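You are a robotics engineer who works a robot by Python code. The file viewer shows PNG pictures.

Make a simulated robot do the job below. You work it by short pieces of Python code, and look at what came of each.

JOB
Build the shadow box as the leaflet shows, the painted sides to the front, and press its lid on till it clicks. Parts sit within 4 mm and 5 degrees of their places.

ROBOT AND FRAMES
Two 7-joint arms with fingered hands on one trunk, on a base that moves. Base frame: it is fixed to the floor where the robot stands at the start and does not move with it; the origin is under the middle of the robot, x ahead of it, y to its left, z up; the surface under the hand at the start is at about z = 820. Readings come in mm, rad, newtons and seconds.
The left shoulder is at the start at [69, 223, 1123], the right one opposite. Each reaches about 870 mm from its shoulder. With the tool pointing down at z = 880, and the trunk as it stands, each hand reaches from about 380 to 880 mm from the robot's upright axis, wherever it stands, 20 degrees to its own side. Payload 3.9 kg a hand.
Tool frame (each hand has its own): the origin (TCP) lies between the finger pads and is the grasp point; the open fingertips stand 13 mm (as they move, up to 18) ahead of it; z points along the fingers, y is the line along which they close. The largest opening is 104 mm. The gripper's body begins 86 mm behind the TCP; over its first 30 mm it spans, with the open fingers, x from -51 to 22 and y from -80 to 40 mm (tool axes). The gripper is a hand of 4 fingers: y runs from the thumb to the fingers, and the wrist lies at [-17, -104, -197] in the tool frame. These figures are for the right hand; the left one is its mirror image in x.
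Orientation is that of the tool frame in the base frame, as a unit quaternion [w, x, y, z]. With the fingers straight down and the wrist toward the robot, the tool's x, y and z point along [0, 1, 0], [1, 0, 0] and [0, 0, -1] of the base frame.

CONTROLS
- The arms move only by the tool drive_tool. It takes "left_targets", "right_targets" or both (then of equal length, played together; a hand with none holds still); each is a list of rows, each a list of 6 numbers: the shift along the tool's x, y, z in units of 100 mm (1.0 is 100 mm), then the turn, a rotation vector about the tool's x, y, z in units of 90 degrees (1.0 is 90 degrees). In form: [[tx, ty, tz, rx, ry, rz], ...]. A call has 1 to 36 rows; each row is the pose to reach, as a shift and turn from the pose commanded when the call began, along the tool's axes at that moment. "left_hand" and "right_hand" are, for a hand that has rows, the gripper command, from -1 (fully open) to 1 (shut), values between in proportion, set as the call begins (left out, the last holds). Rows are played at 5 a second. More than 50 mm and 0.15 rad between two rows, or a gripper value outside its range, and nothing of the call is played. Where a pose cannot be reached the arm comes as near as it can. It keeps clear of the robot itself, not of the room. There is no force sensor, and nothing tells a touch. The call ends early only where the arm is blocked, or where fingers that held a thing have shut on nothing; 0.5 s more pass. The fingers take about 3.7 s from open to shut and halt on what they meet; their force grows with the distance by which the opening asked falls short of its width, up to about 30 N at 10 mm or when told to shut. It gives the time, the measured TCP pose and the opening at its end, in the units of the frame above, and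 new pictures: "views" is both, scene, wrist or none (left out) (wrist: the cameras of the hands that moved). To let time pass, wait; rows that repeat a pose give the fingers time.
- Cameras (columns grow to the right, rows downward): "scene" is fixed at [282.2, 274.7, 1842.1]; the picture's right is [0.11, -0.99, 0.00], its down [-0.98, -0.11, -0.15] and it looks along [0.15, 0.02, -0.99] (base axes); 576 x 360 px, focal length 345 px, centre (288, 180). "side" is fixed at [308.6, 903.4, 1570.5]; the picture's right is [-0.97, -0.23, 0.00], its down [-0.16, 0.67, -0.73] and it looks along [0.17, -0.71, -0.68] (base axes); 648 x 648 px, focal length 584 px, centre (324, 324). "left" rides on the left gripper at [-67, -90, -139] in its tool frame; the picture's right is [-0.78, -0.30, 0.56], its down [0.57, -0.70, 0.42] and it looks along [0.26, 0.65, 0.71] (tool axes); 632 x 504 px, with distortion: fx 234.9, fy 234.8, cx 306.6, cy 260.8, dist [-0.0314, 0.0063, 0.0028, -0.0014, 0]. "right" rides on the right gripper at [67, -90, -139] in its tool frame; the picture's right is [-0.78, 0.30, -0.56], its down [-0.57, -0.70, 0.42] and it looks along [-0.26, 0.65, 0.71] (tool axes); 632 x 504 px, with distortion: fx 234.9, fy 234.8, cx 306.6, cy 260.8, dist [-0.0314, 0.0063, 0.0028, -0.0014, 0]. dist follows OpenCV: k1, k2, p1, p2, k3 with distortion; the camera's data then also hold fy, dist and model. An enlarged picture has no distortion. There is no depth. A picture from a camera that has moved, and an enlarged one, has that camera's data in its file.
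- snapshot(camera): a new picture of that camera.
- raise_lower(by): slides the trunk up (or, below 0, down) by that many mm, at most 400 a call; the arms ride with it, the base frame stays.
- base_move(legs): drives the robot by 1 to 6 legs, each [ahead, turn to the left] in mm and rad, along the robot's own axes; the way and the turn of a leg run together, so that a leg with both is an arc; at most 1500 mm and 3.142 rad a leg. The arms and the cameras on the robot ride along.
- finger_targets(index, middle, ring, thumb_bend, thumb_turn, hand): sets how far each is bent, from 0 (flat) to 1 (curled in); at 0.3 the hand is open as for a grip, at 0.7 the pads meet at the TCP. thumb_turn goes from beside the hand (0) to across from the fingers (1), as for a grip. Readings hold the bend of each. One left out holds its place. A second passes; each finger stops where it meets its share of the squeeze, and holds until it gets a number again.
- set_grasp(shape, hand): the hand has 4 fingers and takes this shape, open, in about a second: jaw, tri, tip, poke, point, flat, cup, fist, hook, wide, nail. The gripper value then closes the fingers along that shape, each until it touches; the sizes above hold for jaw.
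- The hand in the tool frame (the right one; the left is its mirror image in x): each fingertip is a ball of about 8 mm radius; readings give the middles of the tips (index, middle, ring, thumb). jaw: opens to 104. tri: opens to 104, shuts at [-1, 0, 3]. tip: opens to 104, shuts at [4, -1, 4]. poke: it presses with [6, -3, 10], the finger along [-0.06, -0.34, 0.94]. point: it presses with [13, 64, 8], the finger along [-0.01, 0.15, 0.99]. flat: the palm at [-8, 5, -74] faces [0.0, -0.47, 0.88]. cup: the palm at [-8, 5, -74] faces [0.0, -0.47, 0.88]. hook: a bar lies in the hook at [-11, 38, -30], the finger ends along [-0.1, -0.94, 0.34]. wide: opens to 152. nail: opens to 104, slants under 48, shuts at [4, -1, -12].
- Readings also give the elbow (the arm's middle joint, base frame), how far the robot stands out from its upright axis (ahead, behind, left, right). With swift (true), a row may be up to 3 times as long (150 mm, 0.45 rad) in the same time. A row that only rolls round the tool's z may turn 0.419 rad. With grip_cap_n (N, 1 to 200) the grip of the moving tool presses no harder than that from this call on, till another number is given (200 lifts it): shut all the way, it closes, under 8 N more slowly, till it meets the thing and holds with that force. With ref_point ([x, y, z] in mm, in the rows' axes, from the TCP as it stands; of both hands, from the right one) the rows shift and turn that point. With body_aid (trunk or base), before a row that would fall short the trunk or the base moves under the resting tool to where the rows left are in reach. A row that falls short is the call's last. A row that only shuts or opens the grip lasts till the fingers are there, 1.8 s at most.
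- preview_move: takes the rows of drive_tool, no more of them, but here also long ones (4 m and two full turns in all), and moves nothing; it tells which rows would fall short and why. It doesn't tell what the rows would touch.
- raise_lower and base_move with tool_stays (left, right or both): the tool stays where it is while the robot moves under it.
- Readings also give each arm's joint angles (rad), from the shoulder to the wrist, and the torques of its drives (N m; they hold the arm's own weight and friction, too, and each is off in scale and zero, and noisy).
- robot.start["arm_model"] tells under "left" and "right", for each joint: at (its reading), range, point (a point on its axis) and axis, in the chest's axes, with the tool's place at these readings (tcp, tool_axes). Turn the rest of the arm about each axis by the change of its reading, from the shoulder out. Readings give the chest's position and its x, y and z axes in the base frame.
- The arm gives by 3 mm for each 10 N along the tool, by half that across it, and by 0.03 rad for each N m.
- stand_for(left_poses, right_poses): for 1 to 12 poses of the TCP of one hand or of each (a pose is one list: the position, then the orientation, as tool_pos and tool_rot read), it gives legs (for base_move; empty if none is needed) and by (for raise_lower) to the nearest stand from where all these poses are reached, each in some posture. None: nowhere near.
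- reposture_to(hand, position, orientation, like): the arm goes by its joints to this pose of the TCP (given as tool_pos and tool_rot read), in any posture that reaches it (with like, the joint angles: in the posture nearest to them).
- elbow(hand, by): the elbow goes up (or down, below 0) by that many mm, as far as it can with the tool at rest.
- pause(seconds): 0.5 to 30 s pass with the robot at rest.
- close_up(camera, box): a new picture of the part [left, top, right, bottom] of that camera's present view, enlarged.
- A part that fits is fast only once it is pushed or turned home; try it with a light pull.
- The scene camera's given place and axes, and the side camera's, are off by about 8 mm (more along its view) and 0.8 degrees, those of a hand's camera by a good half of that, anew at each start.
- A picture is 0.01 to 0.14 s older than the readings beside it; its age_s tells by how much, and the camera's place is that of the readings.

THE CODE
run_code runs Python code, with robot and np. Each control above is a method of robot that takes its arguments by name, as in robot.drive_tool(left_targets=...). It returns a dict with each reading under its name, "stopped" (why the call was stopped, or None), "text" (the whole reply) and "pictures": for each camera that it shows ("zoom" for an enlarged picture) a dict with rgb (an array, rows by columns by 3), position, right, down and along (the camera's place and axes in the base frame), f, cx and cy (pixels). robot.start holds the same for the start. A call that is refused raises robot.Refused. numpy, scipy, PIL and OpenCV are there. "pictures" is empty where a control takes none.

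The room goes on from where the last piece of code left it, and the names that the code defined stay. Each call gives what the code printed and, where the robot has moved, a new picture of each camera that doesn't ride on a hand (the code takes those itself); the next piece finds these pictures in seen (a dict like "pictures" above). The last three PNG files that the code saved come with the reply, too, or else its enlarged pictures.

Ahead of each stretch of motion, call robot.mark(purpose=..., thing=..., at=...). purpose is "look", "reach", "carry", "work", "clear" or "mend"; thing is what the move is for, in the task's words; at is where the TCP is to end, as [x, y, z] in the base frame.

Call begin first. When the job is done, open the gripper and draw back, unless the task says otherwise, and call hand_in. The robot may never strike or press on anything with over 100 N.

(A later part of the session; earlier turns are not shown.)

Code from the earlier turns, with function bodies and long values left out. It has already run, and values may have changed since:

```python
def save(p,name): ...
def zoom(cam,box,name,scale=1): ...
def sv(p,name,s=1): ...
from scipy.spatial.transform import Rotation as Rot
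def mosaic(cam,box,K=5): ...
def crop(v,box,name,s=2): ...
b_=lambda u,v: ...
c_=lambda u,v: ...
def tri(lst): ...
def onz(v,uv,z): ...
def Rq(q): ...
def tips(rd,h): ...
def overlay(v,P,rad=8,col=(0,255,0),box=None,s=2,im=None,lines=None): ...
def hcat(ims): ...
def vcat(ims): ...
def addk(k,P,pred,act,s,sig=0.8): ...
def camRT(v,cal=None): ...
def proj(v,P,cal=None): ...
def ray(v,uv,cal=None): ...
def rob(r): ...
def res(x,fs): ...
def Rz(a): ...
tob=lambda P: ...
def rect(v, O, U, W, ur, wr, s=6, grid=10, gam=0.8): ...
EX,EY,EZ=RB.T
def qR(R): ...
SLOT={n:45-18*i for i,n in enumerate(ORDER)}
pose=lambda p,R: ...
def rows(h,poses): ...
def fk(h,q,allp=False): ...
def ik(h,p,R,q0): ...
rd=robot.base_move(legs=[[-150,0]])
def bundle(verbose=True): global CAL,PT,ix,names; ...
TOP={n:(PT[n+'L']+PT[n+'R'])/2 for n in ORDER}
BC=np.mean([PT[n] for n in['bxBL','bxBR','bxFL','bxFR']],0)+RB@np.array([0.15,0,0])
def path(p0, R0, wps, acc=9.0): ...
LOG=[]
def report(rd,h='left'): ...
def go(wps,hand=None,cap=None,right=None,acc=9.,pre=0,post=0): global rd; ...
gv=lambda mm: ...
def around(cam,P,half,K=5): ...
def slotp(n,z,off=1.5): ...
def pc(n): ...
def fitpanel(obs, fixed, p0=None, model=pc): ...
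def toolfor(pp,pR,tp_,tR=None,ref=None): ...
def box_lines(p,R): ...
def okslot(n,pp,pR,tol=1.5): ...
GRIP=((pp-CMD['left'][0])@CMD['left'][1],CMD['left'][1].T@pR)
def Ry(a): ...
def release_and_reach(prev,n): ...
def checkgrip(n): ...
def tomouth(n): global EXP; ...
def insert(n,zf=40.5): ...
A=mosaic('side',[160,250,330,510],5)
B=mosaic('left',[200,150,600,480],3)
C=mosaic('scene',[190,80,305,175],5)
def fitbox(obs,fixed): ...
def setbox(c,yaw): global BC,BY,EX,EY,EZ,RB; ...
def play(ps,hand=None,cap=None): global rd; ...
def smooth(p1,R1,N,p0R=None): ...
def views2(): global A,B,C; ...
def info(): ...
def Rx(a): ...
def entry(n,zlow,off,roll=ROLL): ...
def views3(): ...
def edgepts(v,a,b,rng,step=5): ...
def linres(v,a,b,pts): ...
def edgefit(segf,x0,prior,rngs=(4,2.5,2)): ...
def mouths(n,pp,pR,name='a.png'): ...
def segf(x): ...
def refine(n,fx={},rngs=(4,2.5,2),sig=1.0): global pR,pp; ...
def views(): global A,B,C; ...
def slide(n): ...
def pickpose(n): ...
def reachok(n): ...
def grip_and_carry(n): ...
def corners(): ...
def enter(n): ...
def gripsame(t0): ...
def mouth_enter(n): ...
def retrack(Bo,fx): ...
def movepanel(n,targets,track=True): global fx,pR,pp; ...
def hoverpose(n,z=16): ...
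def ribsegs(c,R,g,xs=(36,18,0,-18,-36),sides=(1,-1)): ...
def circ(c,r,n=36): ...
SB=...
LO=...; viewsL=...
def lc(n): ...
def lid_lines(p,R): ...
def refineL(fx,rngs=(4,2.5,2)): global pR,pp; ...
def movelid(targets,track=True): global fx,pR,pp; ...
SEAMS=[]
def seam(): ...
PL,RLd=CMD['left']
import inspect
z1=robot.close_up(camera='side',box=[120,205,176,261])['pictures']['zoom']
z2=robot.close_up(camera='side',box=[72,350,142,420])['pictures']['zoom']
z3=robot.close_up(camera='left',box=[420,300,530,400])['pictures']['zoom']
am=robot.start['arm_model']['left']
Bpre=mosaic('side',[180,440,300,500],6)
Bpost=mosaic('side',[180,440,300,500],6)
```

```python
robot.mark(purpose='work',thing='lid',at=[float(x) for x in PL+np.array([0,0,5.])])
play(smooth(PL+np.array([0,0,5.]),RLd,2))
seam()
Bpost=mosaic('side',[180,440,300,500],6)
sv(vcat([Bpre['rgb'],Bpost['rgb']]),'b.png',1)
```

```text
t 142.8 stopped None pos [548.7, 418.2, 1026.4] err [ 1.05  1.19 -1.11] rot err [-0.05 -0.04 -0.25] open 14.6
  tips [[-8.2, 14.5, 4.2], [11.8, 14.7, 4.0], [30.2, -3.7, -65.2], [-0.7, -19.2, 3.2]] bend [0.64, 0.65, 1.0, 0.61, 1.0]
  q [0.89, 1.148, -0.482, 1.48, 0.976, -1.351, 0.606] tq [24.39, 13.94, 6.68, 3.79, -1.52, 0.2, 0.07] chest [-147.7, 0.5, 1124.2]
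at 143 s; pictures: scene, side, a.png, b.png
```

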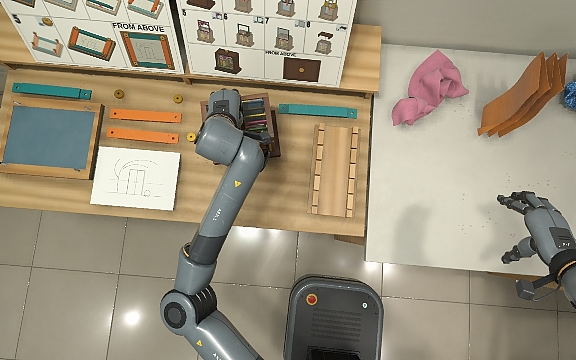

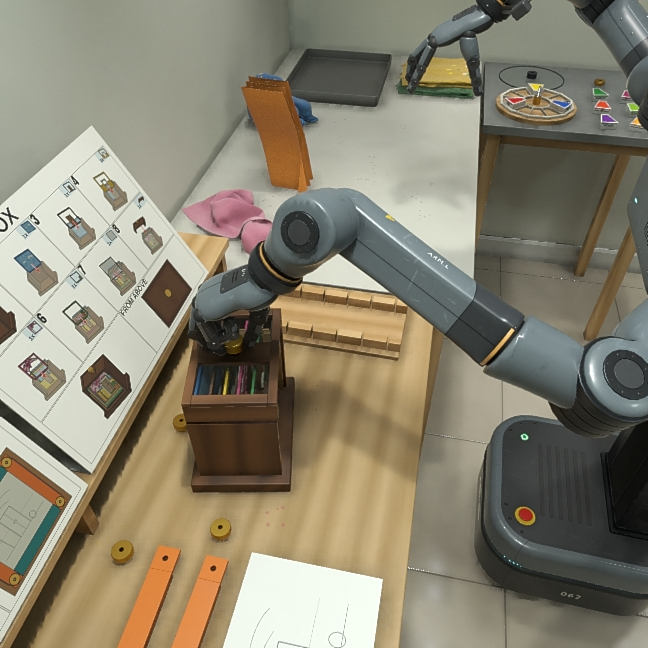

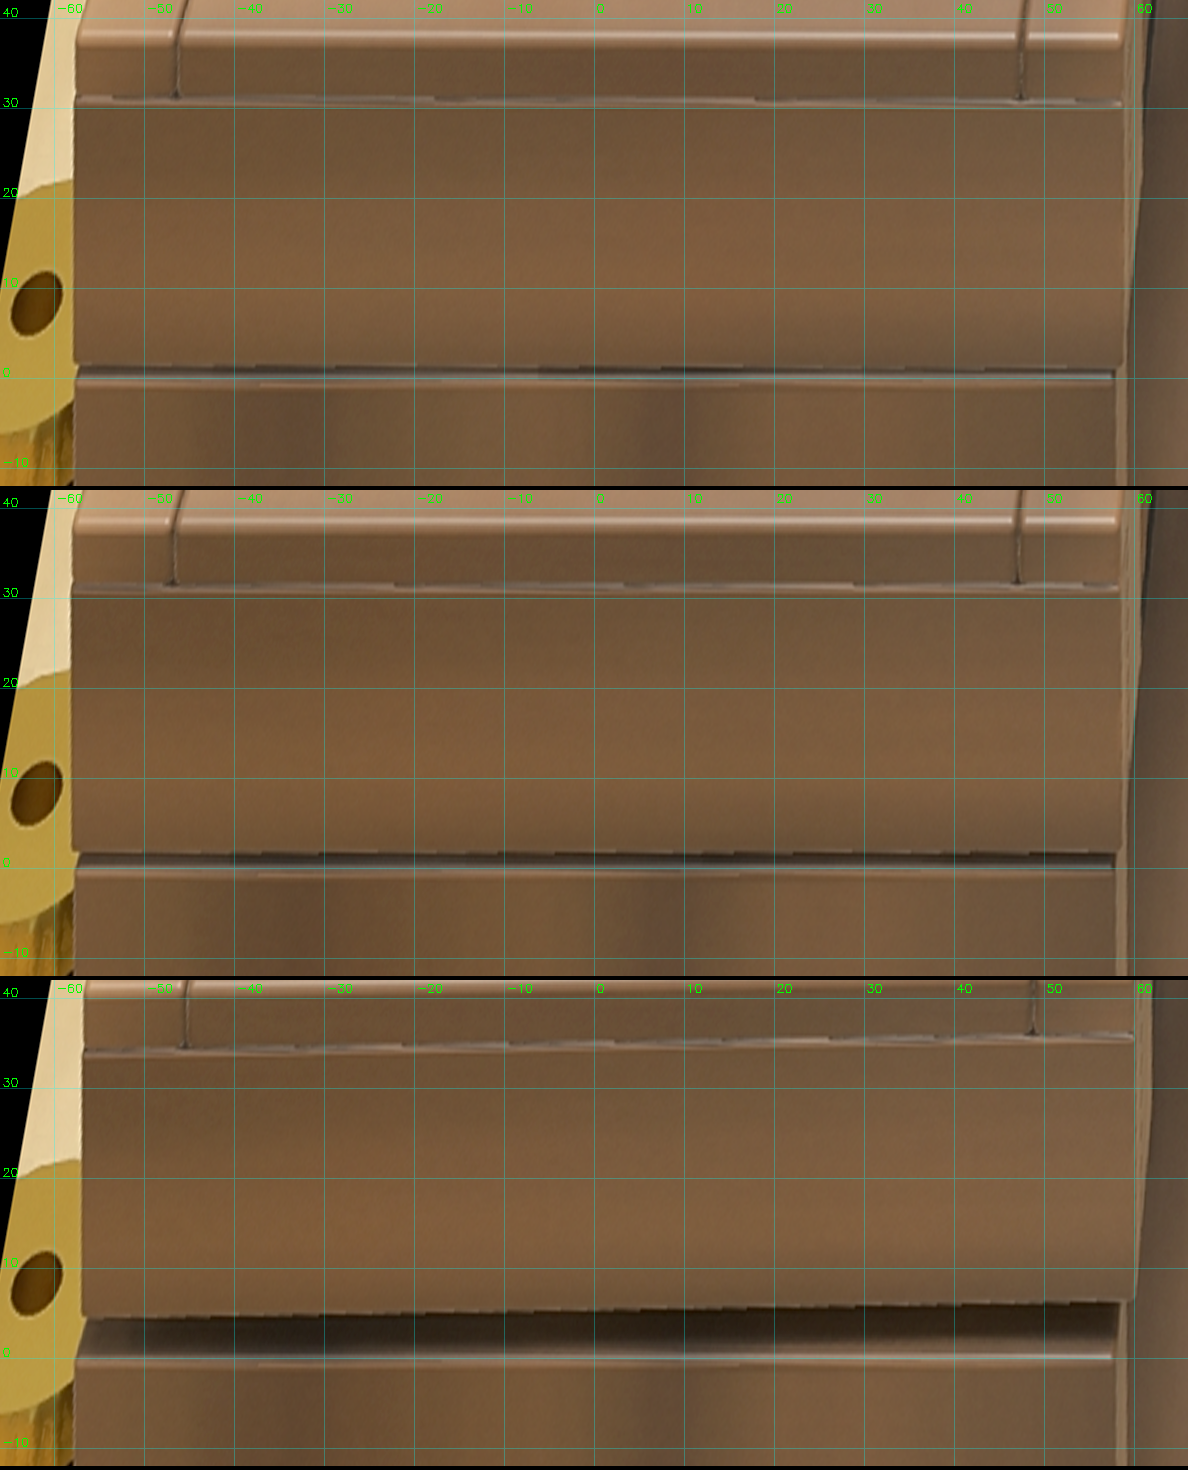

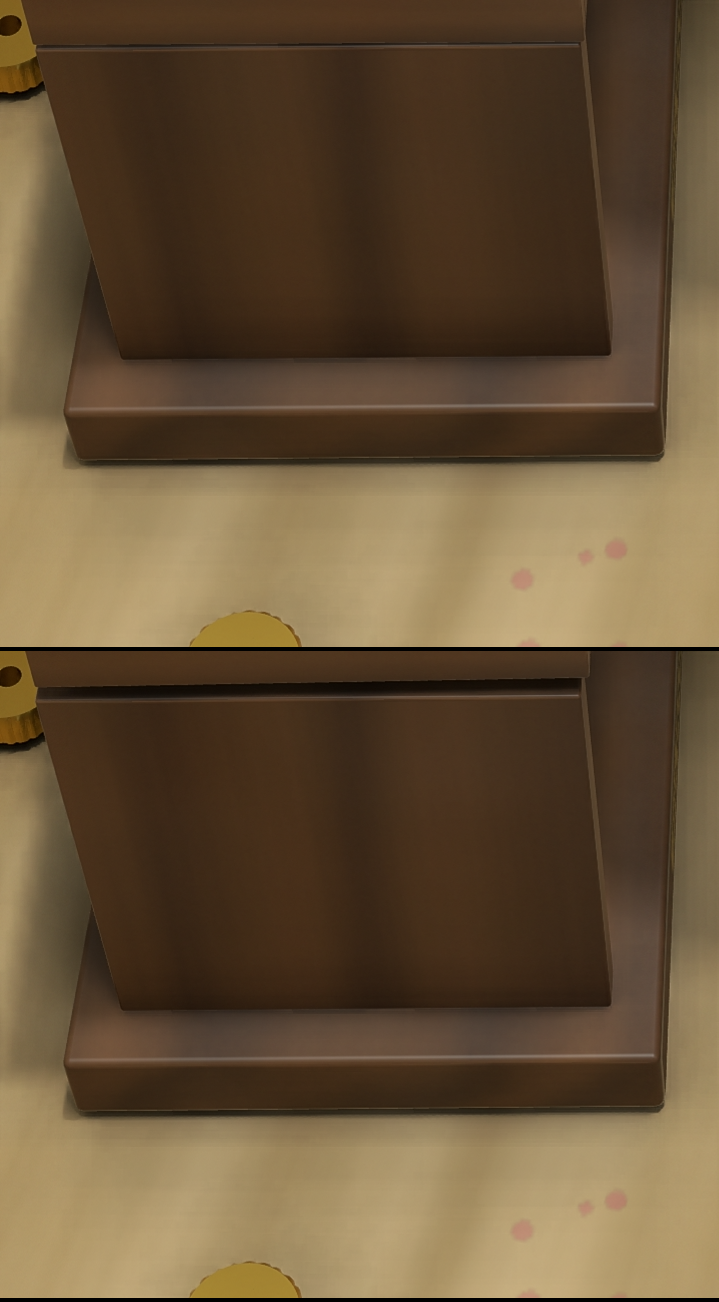

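```python
def jac(r):
    am=robot.start['arm_model']['left']; q=np.array(r['left_joint angles'])-np.array(am['at'])
    P=[np.array(p,float) for p in am['point']]; A=[np.array(a,float) for a in am['axis']]; t=np.array(am['tcp'],float)
    for i in range(7):
        Ri=Rot.from_rotvec(A[i]/np.linalg.norm(A[i])*q[i]).as_matrix()
        for j in range(i+1,7):
            P[j]=P[i]+Ri@(P[j]-P[i]); A[j]=Ri@A[j]
        t=P[i]+Ri@(t-P[i])
    J=np.array([np.r_[np.cross(A[i],(t-P[i])/1000),A[i]] for i in range(7)])
    return J,t+np.array(r['chest position'])
J,t=jac(rd); print(t); print(np.round(J,3))
t0=np.mean([LOG[-1][1]['left_joint torques'],LOG[-6][1]['left_joint torques']],axis=0)
for c,r in LOG[-7:]:
    d=np.array(r['left_joint torques'])-t0
    F=np.linalg.lstsq(J[:,:3],d,rcond=None)[0]
    print(np.round(c[0][2]-PL[2],1), r['left_tool_pos'], 'F',np.round(F,1),'res',np.round(d-J[:,:3]@F,2),'fz each',np.round(d/J[:,2],1))
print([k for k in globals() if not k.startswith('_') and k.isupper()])
```

```text
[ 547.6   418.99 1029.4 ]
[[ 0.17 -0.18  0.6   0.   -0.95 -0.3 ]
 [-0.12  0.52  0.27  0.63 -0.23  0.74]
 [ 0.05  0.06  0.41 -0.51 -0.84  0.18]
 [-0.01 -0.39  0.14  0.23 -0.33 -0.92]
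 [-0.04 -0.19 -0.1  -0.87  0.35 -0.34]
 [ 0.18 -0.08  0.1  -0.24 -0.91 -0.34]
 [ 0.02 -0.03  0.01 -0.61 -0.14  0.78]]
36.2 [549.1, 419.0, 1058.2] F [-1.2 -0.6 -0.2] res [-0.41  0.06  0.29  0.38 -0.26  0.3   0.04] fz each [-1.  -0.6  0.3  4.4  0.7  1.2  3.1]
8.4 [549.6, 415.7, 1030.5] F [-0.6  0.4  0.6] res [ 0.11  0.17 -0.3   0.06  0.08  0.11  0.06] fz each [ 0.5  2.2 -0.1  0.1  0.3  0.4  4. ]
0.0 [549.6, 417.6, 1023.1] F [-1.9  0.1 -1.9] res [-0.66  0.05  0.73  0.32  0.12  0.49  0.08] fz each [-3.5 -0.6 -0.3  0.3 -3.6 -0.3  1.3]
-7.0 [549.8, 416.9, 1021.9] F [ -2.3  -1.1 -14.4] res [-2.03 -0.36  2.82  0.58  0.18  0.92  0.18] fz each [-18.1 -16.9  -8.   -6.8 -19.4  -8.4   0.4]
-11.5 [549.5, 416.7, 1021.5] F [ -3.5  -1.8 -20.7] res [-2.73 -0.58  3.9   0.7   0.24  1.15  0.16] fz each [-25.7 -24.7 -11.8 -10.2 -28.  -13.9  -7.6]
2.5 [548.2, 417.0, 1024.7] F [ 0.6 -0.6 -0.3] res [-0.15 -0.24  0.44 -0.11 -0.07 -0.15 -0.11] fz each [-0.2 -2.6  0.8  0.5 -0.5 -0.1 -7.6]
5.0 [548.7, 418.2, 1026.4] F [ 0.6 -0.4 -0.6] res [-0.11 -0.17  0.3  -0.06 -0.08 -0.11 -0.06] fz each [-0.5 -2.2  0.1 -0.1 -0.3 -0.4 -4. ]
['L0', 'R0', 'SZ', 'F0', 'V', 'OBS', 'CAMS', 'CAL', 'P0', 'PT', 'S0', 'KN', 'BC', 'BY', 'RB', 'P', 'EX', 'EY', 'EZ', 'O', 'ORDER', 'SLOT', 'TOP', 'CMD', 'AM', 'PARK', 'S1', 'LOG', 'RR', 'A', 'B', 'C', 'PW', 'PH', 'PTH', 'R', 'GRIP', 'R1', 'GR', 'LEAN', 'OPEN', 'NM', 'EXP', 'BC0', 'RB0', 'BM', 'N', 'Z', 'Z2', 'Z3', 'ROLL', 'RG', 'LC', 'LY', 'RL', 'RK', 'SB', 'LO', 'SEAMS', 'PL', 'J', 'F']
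at 143 s; pictures: none, as the robot has not moved
```

```python
viewsL()
```

```text
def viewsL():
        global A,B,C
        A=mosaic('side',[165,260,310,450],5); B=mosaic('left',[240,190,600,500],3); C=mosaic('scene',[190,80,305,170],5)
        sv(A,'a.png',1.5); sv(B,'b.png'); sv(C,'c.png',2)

at 143 s; pictures: a.png, b.png, c.png
```

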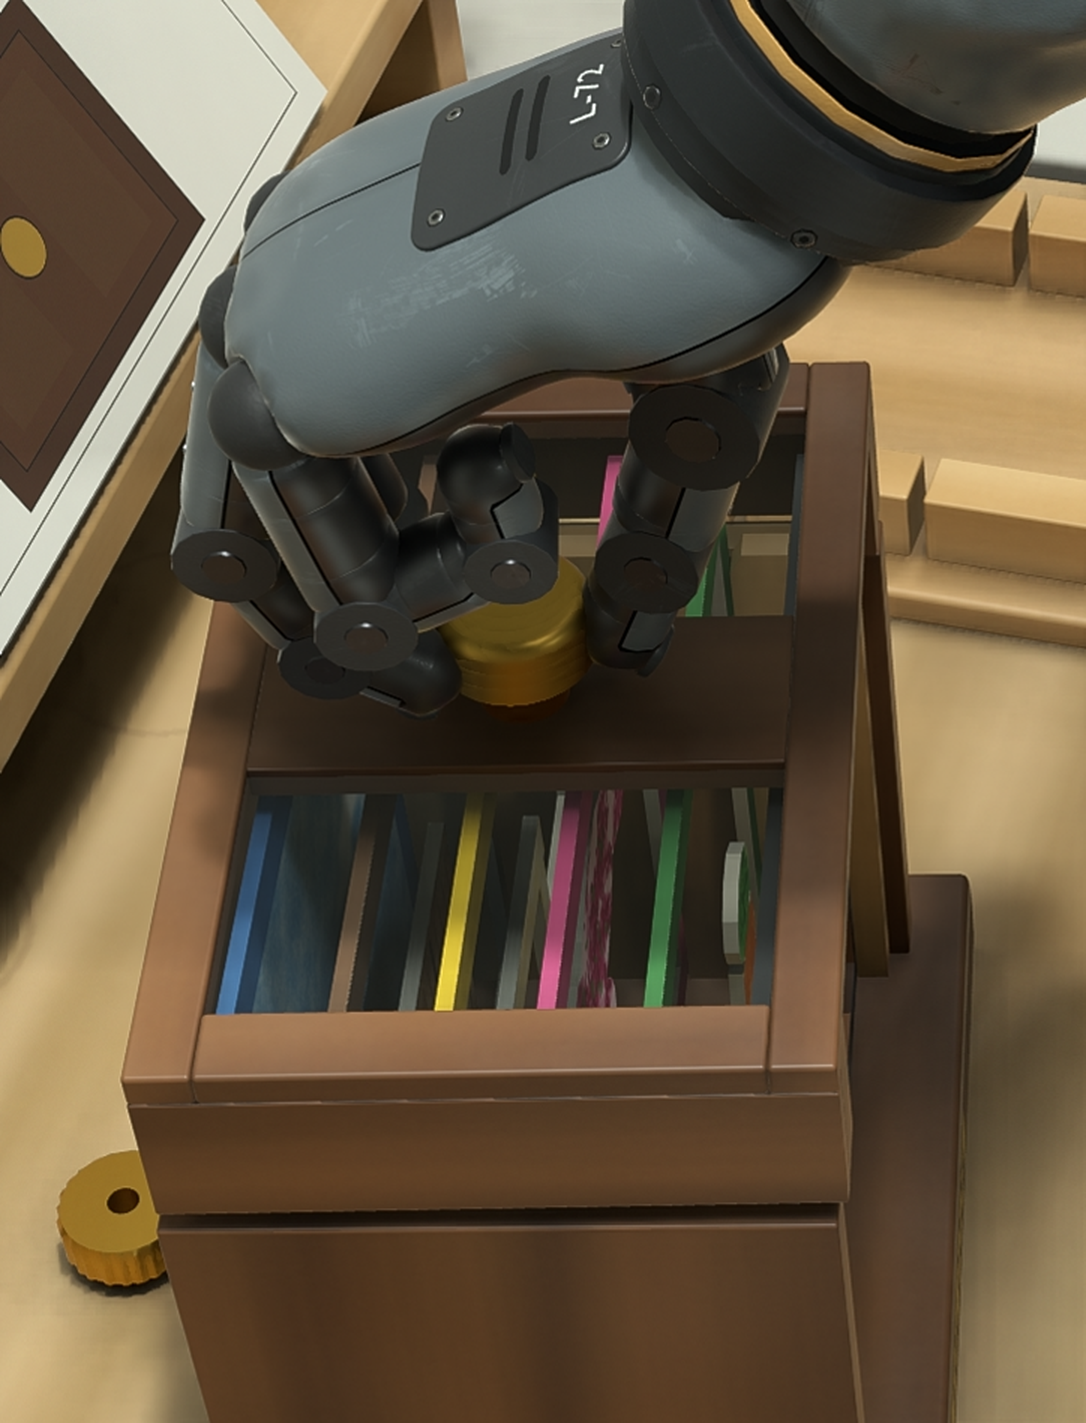

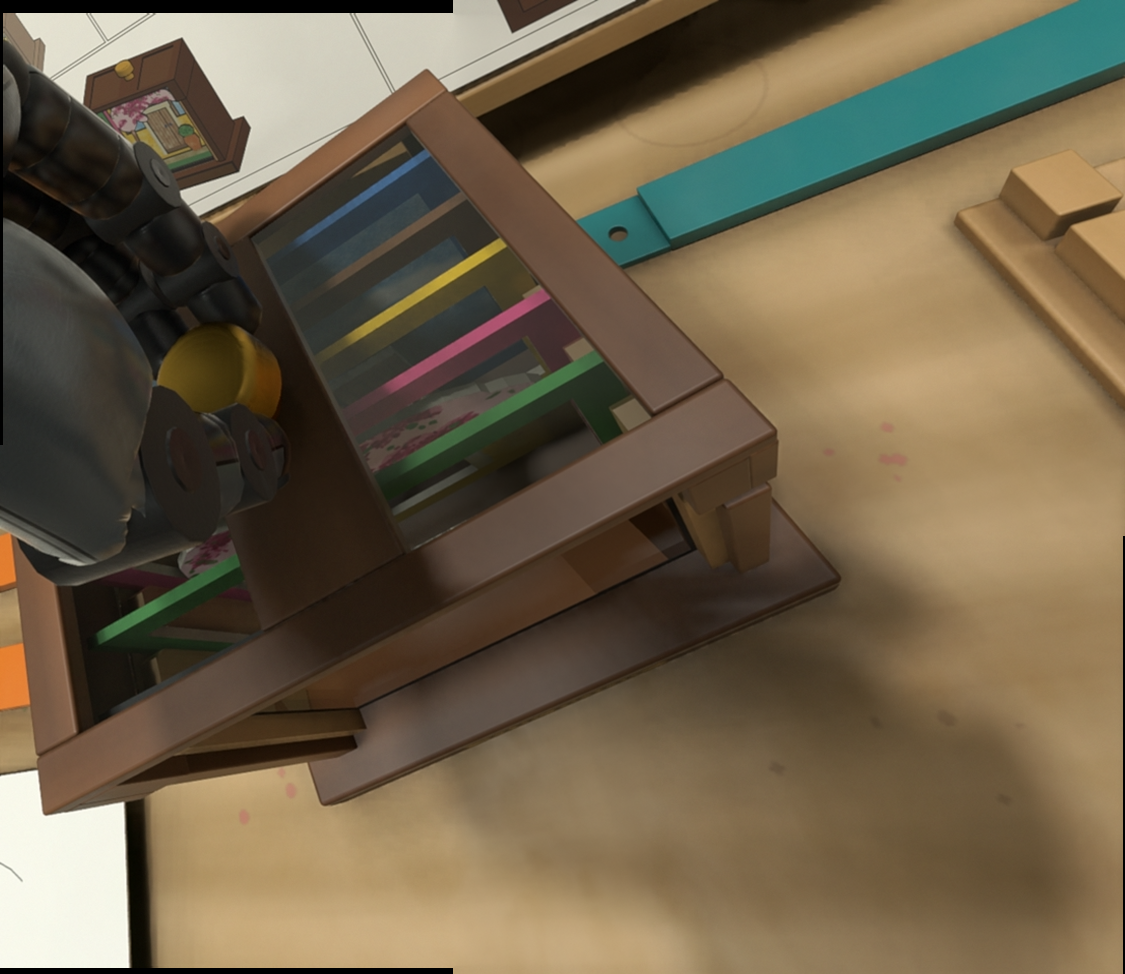

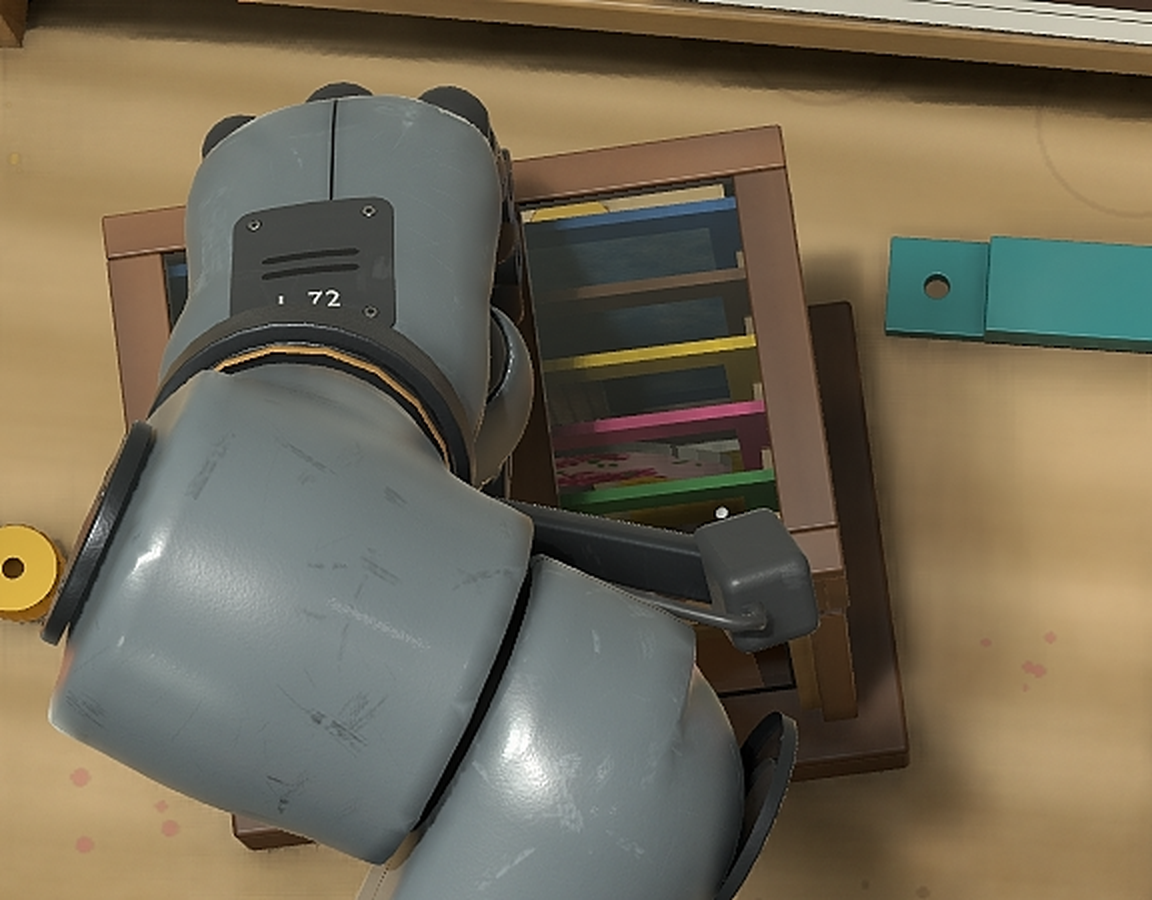

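```python
print('TOP',TOP,'SLOT',SLOT,'GRIP',GRIP, 'LO',LO if len(str(LO))<600 else type(LO),'SB',SB if len(str(SB))<600 else type(SB))
for n,v in (('A',A),('B',B),('C',C)): print(n,np.round(tob(camRT(v)[1]),1))
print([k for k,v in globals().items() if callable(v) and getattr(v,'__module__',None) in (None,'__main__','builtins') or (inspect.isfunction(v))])
```

```text
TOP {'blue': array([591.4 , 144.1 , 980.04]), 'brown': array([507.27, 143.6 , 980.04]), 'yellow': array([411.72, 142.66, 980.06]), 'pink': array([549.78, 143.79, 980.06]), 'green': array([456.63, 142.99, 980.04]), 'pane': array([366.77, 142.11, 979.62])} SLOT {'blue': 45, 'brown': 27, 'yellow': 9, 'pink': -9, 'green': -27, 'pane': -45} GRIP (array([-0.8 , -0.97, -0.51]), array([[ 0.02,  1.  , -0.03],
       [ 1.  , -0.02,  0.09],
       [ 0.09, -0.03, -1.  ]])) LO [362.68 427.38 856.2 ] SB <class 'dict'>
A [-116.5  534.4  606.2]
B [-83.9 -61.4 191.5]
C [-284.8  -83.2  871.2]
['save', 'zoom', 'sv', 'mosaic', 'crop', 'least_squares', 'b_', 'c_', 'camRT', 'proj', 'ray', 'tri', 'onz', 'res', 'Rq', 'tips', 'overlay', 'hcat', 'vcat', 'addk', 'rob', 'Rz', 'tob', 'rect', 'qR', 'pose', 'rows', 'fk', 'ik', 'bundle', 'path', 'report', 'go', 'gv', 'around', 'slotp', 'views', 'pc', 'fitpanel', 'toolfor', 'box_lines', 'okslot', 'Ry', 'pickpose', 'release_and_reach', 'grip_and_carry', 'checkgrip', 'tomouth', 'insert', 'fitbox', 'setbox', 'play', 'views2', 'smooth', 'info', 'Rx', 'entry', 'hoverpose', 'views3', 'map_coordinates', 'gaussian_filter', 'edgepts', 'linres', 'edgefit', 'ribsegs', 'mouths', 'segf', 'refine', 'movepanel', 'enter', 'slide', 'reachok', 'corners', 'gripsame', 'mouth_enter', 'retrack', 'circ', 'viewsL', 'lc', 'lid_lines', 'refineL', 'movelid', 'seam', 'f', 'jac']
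at 143 s; pictures: none, as the robot has not moved
```

```python
RL2=Rot.from_euler('z',-0.8,degrees=True).as_matrix()@RLd
robot.mark(purpose='work',thing='lid',at=[float(x) for x in PL+np.array([0,0,22.])])
play(smooth(PL+np.array([0,0,22.]),RL2,4))
s=mosaic('side',[172,355,290,478],6); SEAMS.append(s)
sv(vcat([rect(v,BC+EY*85.7,-EX,EZ,(-66,66),(-6,64),s=9) for v in (SEAMS[-3],SEAMS[-1])]),'a.png')
Cold=C
C=mosaic('scene',[190,80,305,170],5)
sv(hcat([rect(Cold,BC+EZ*41,-EY,EX,(-95,95),(-70,70),s=5),rect(C,BC+EZ*58,-EY,EX,(-95,95),(-70,70),s=5)]),'b.png')
```

```text
t 144.0 stopped None pos [548.9, 418.5, 1044.1] err [ 1.25  1.49 -0.41] rot err [0.02 0.04 0.07] open 14.6
  tips [[-8.2, 14.5, 4.2], [11.8, 14.7, 4.0], [30.2, -3.7, -65.2], [-0.7, -19.2, 3.2]] bend [0.64, 0.65, 1.0, 0.61, 1.0]
  q [0.925, 1.148, -0.476, 1.463, 0.991, -1.379, 0.583] tq [25.52, 13.95, 6.71, 3.12, -1.64, 0.39, 0.07] chest [-147.8, 0.6, 1124.2]
at 144 s; pictures: scene, side, a.png, b.png
```

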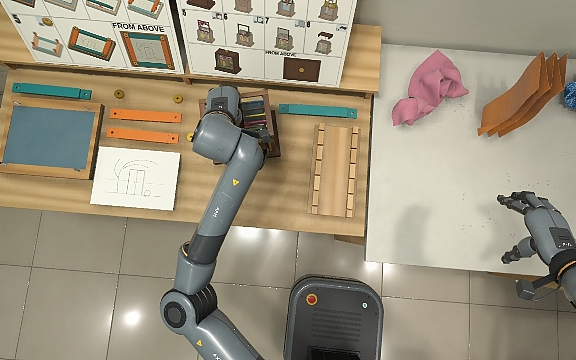

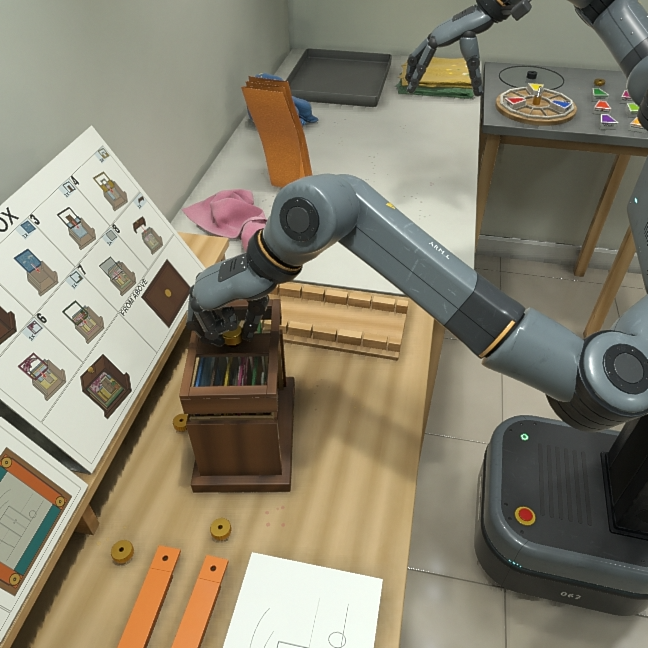

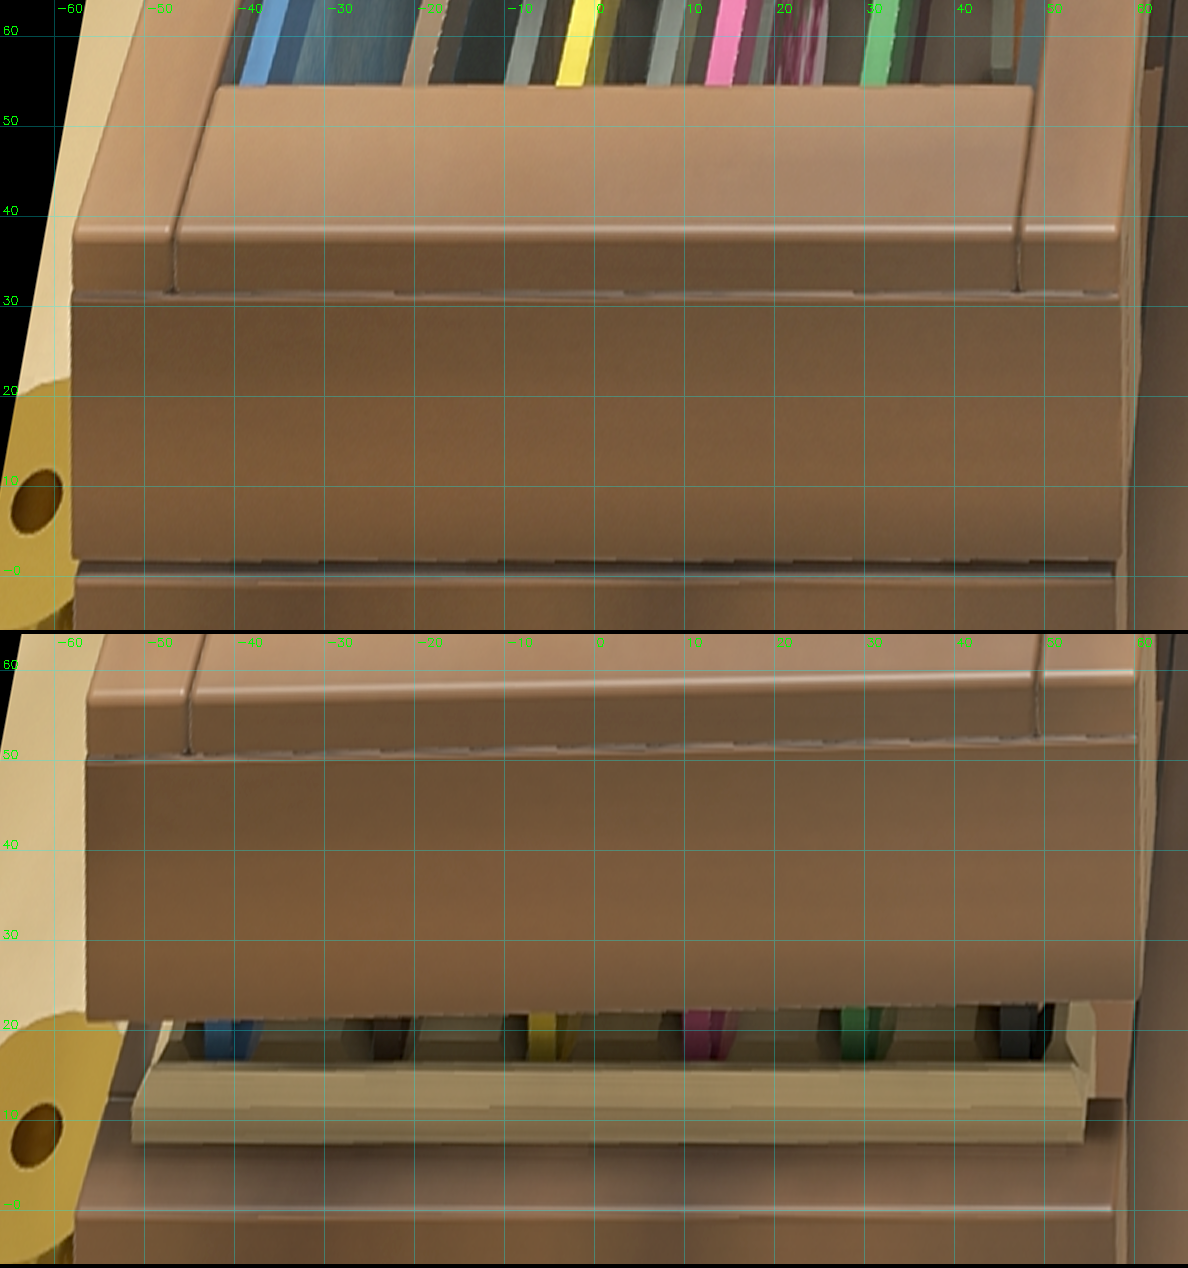

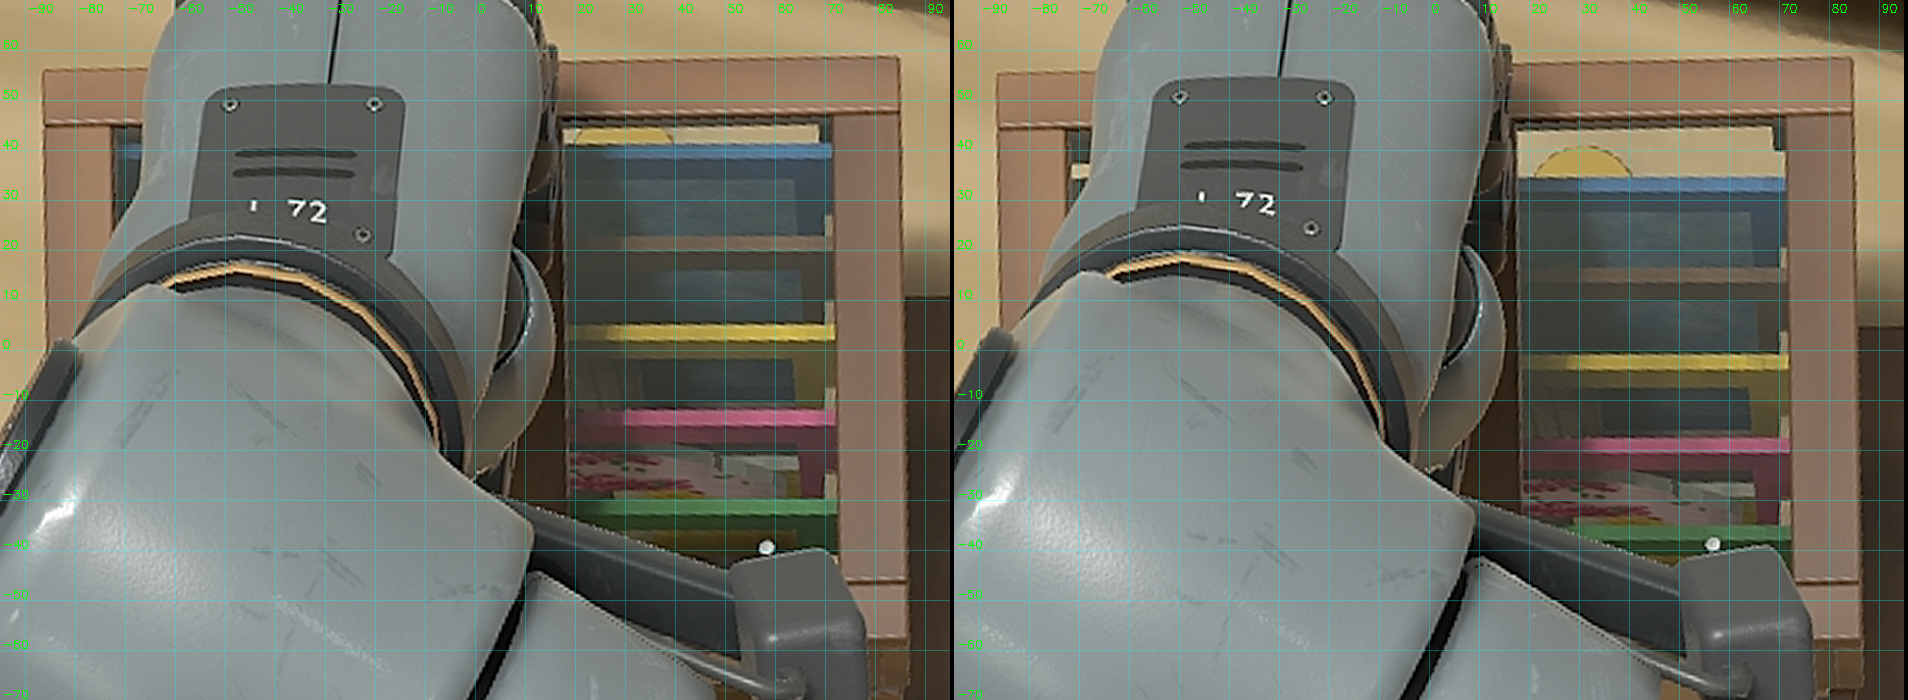

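```python
z3v=dict(z3); z3v['cam']='left'
for k in('position','right','down','along'): z3v[k]=np.array(z3v[k])
Bold=B
B=mosaic('left',[240,190,600,500],3)
Bz=mosaic('left',[430,310,530,410],6)
i1=rect(z3v,BC,-EY,EX,(60,95),(-85,-45),s=18,grid=5)
i2=rect(Bold,BC,-EY,EX,(60,95),(-85,-45),s=18,grid=5)
i3=rect(Bz,BC,-EY,EX,(60,95),(-85,-45),s=18,grid=5)
sv(hcat([i1,i2,i3]),'a.png'); sv(B,'b.png')
A=mosaic('side',[165,260,310,450],5); sv(A,'c.png',1.5)
```

```text
at 144 s; pictures: a.png, b.png, c.png
```

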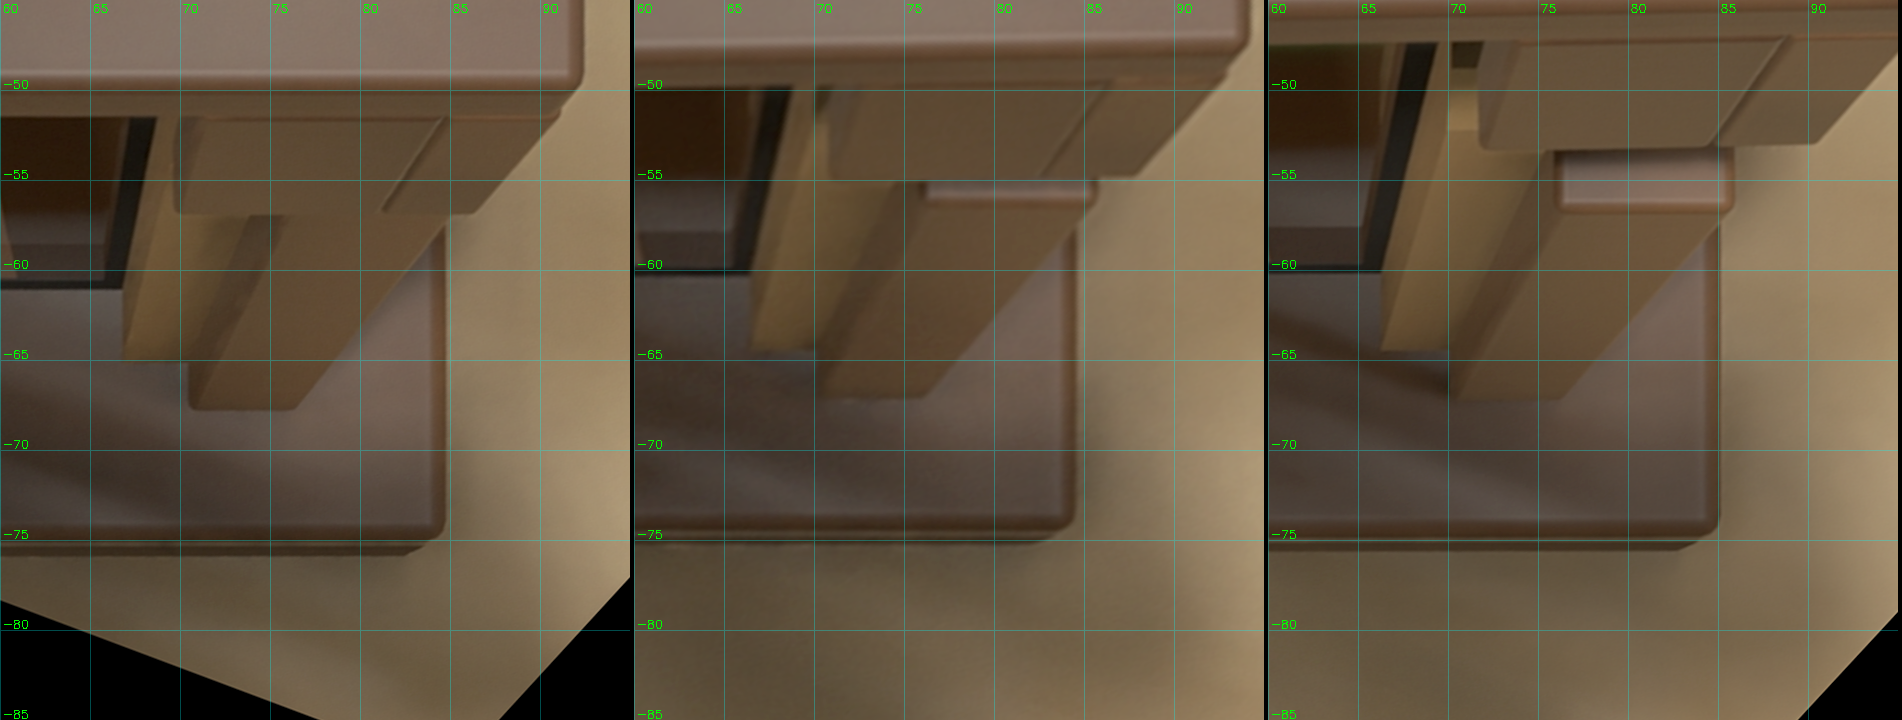

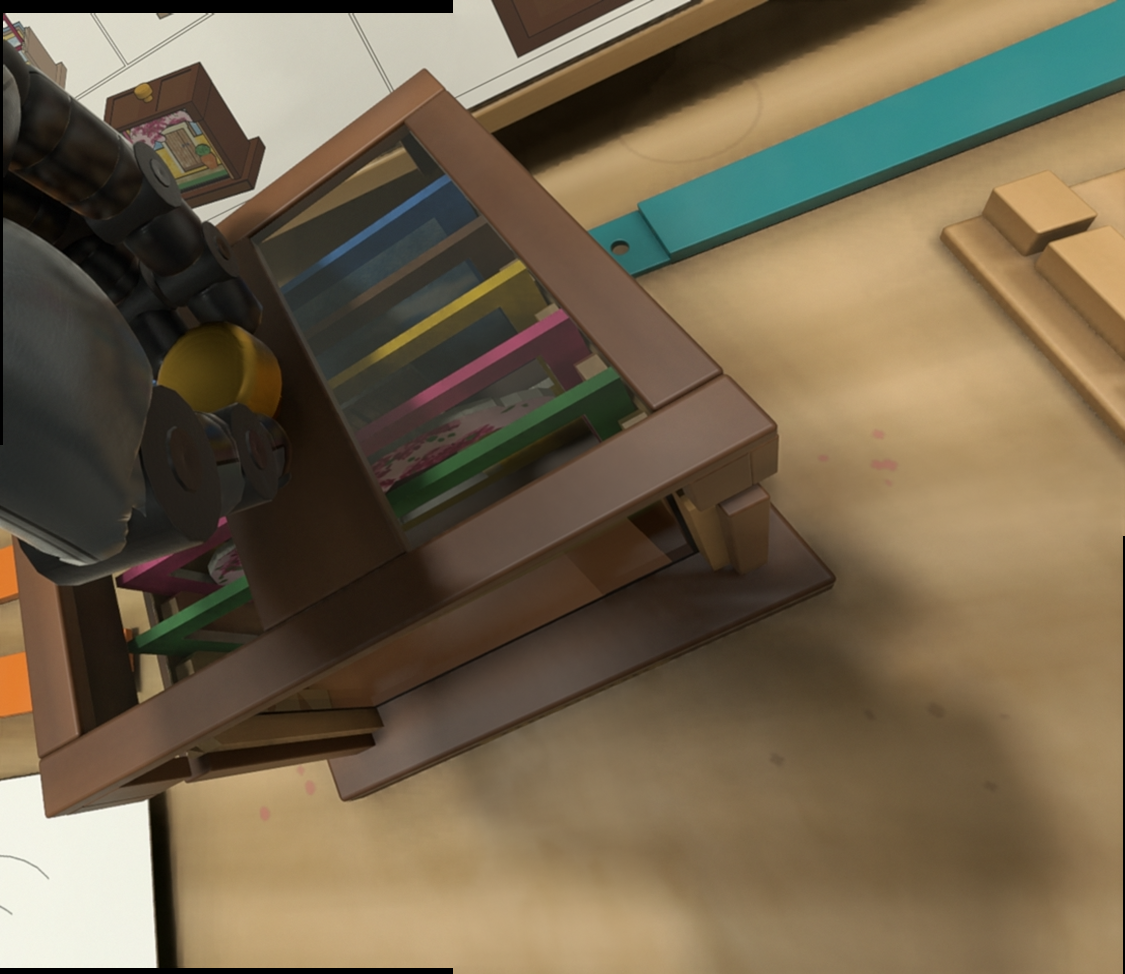

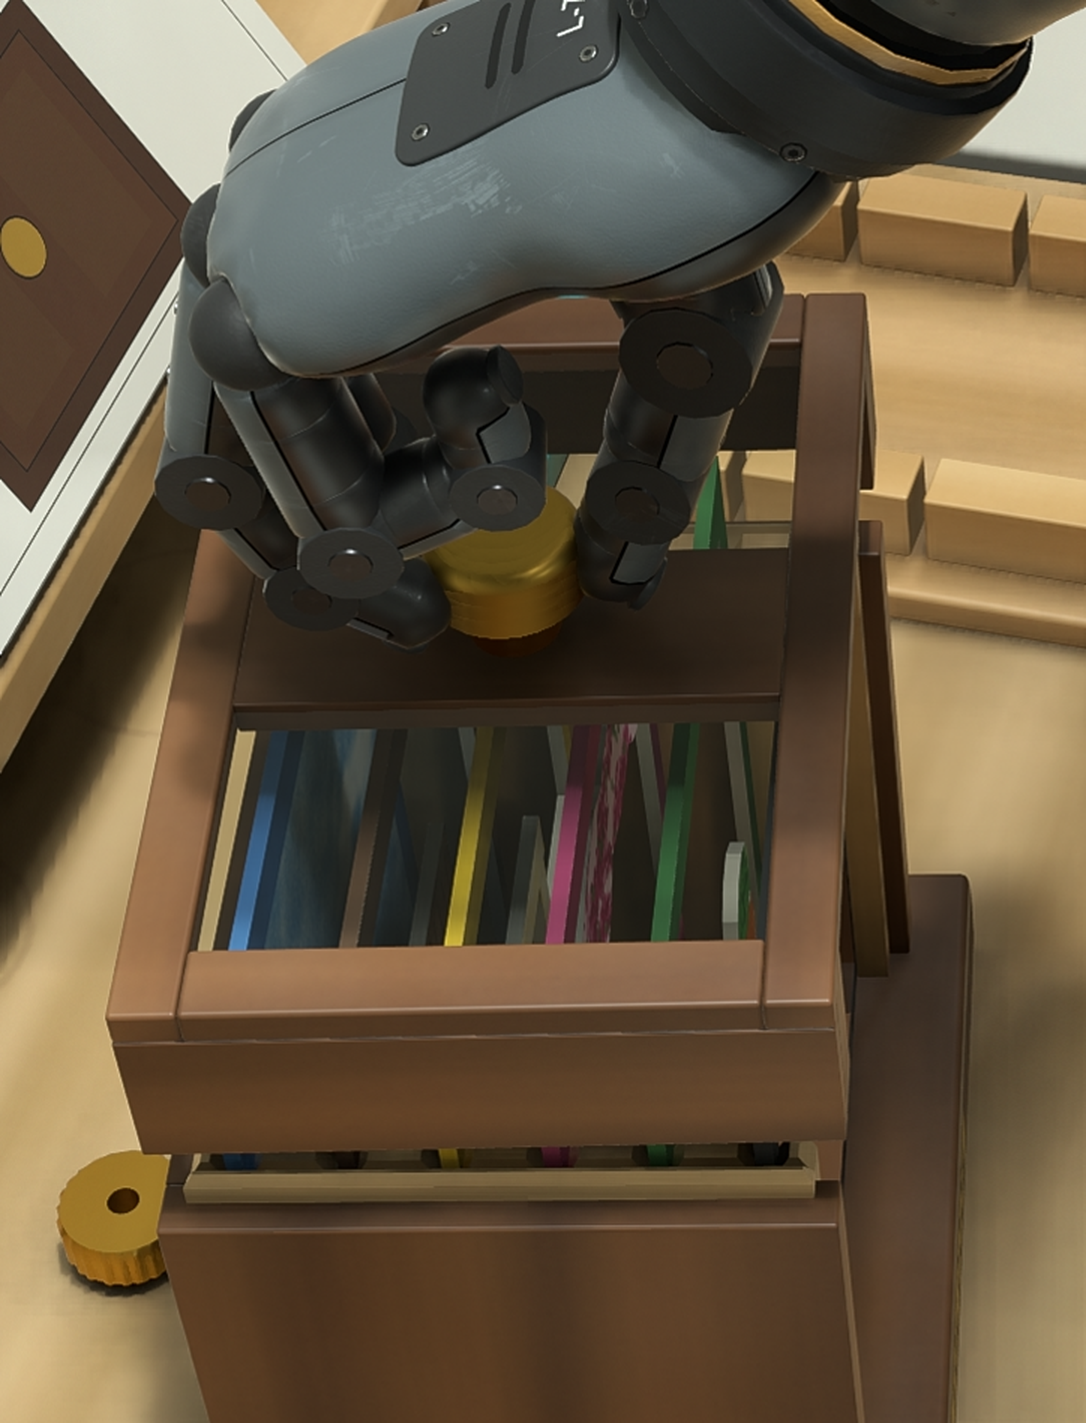

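```python
RL3=Rz(-1.3)@RL2
robot.mark(purpose='work',thing='lid',at=[float(x) for x in PL])
ps=[]
for z,w in zip((19.5,13.5,7.5,3,0,-2),(.35,.8,1,1,1,1)):
    ps.append((PL+np.array([0,0,z]),Rz(-1.3*w)@RL2))
play(ps)
seam()
```

```text
t 145.4 stopped None pos [549.9, 418.3, 1023.7] err [2.25 1.29 3.19] rot err [-0.03 -0.05  0.22] open 14.6
  tips [[-8.2, 14.5, 4.2], [11.8, 14.7, 4.0], [30.2, -3.7, -65.2], [-0.7, -19.2, 3.2]] bend [0.64, 0.65, 1.0, 0.61, 1.0]
  q [0.887, 1.161, -0.496, 1.478, 1.0, -1.325, 0.581] tq [21.68, 11.87, 5.75, 3.33, -0.91, 0.07, 0.03] chest [-148.2, 0.4, 1124.0]
at 145 s; pictures: scene, side, a.png
```

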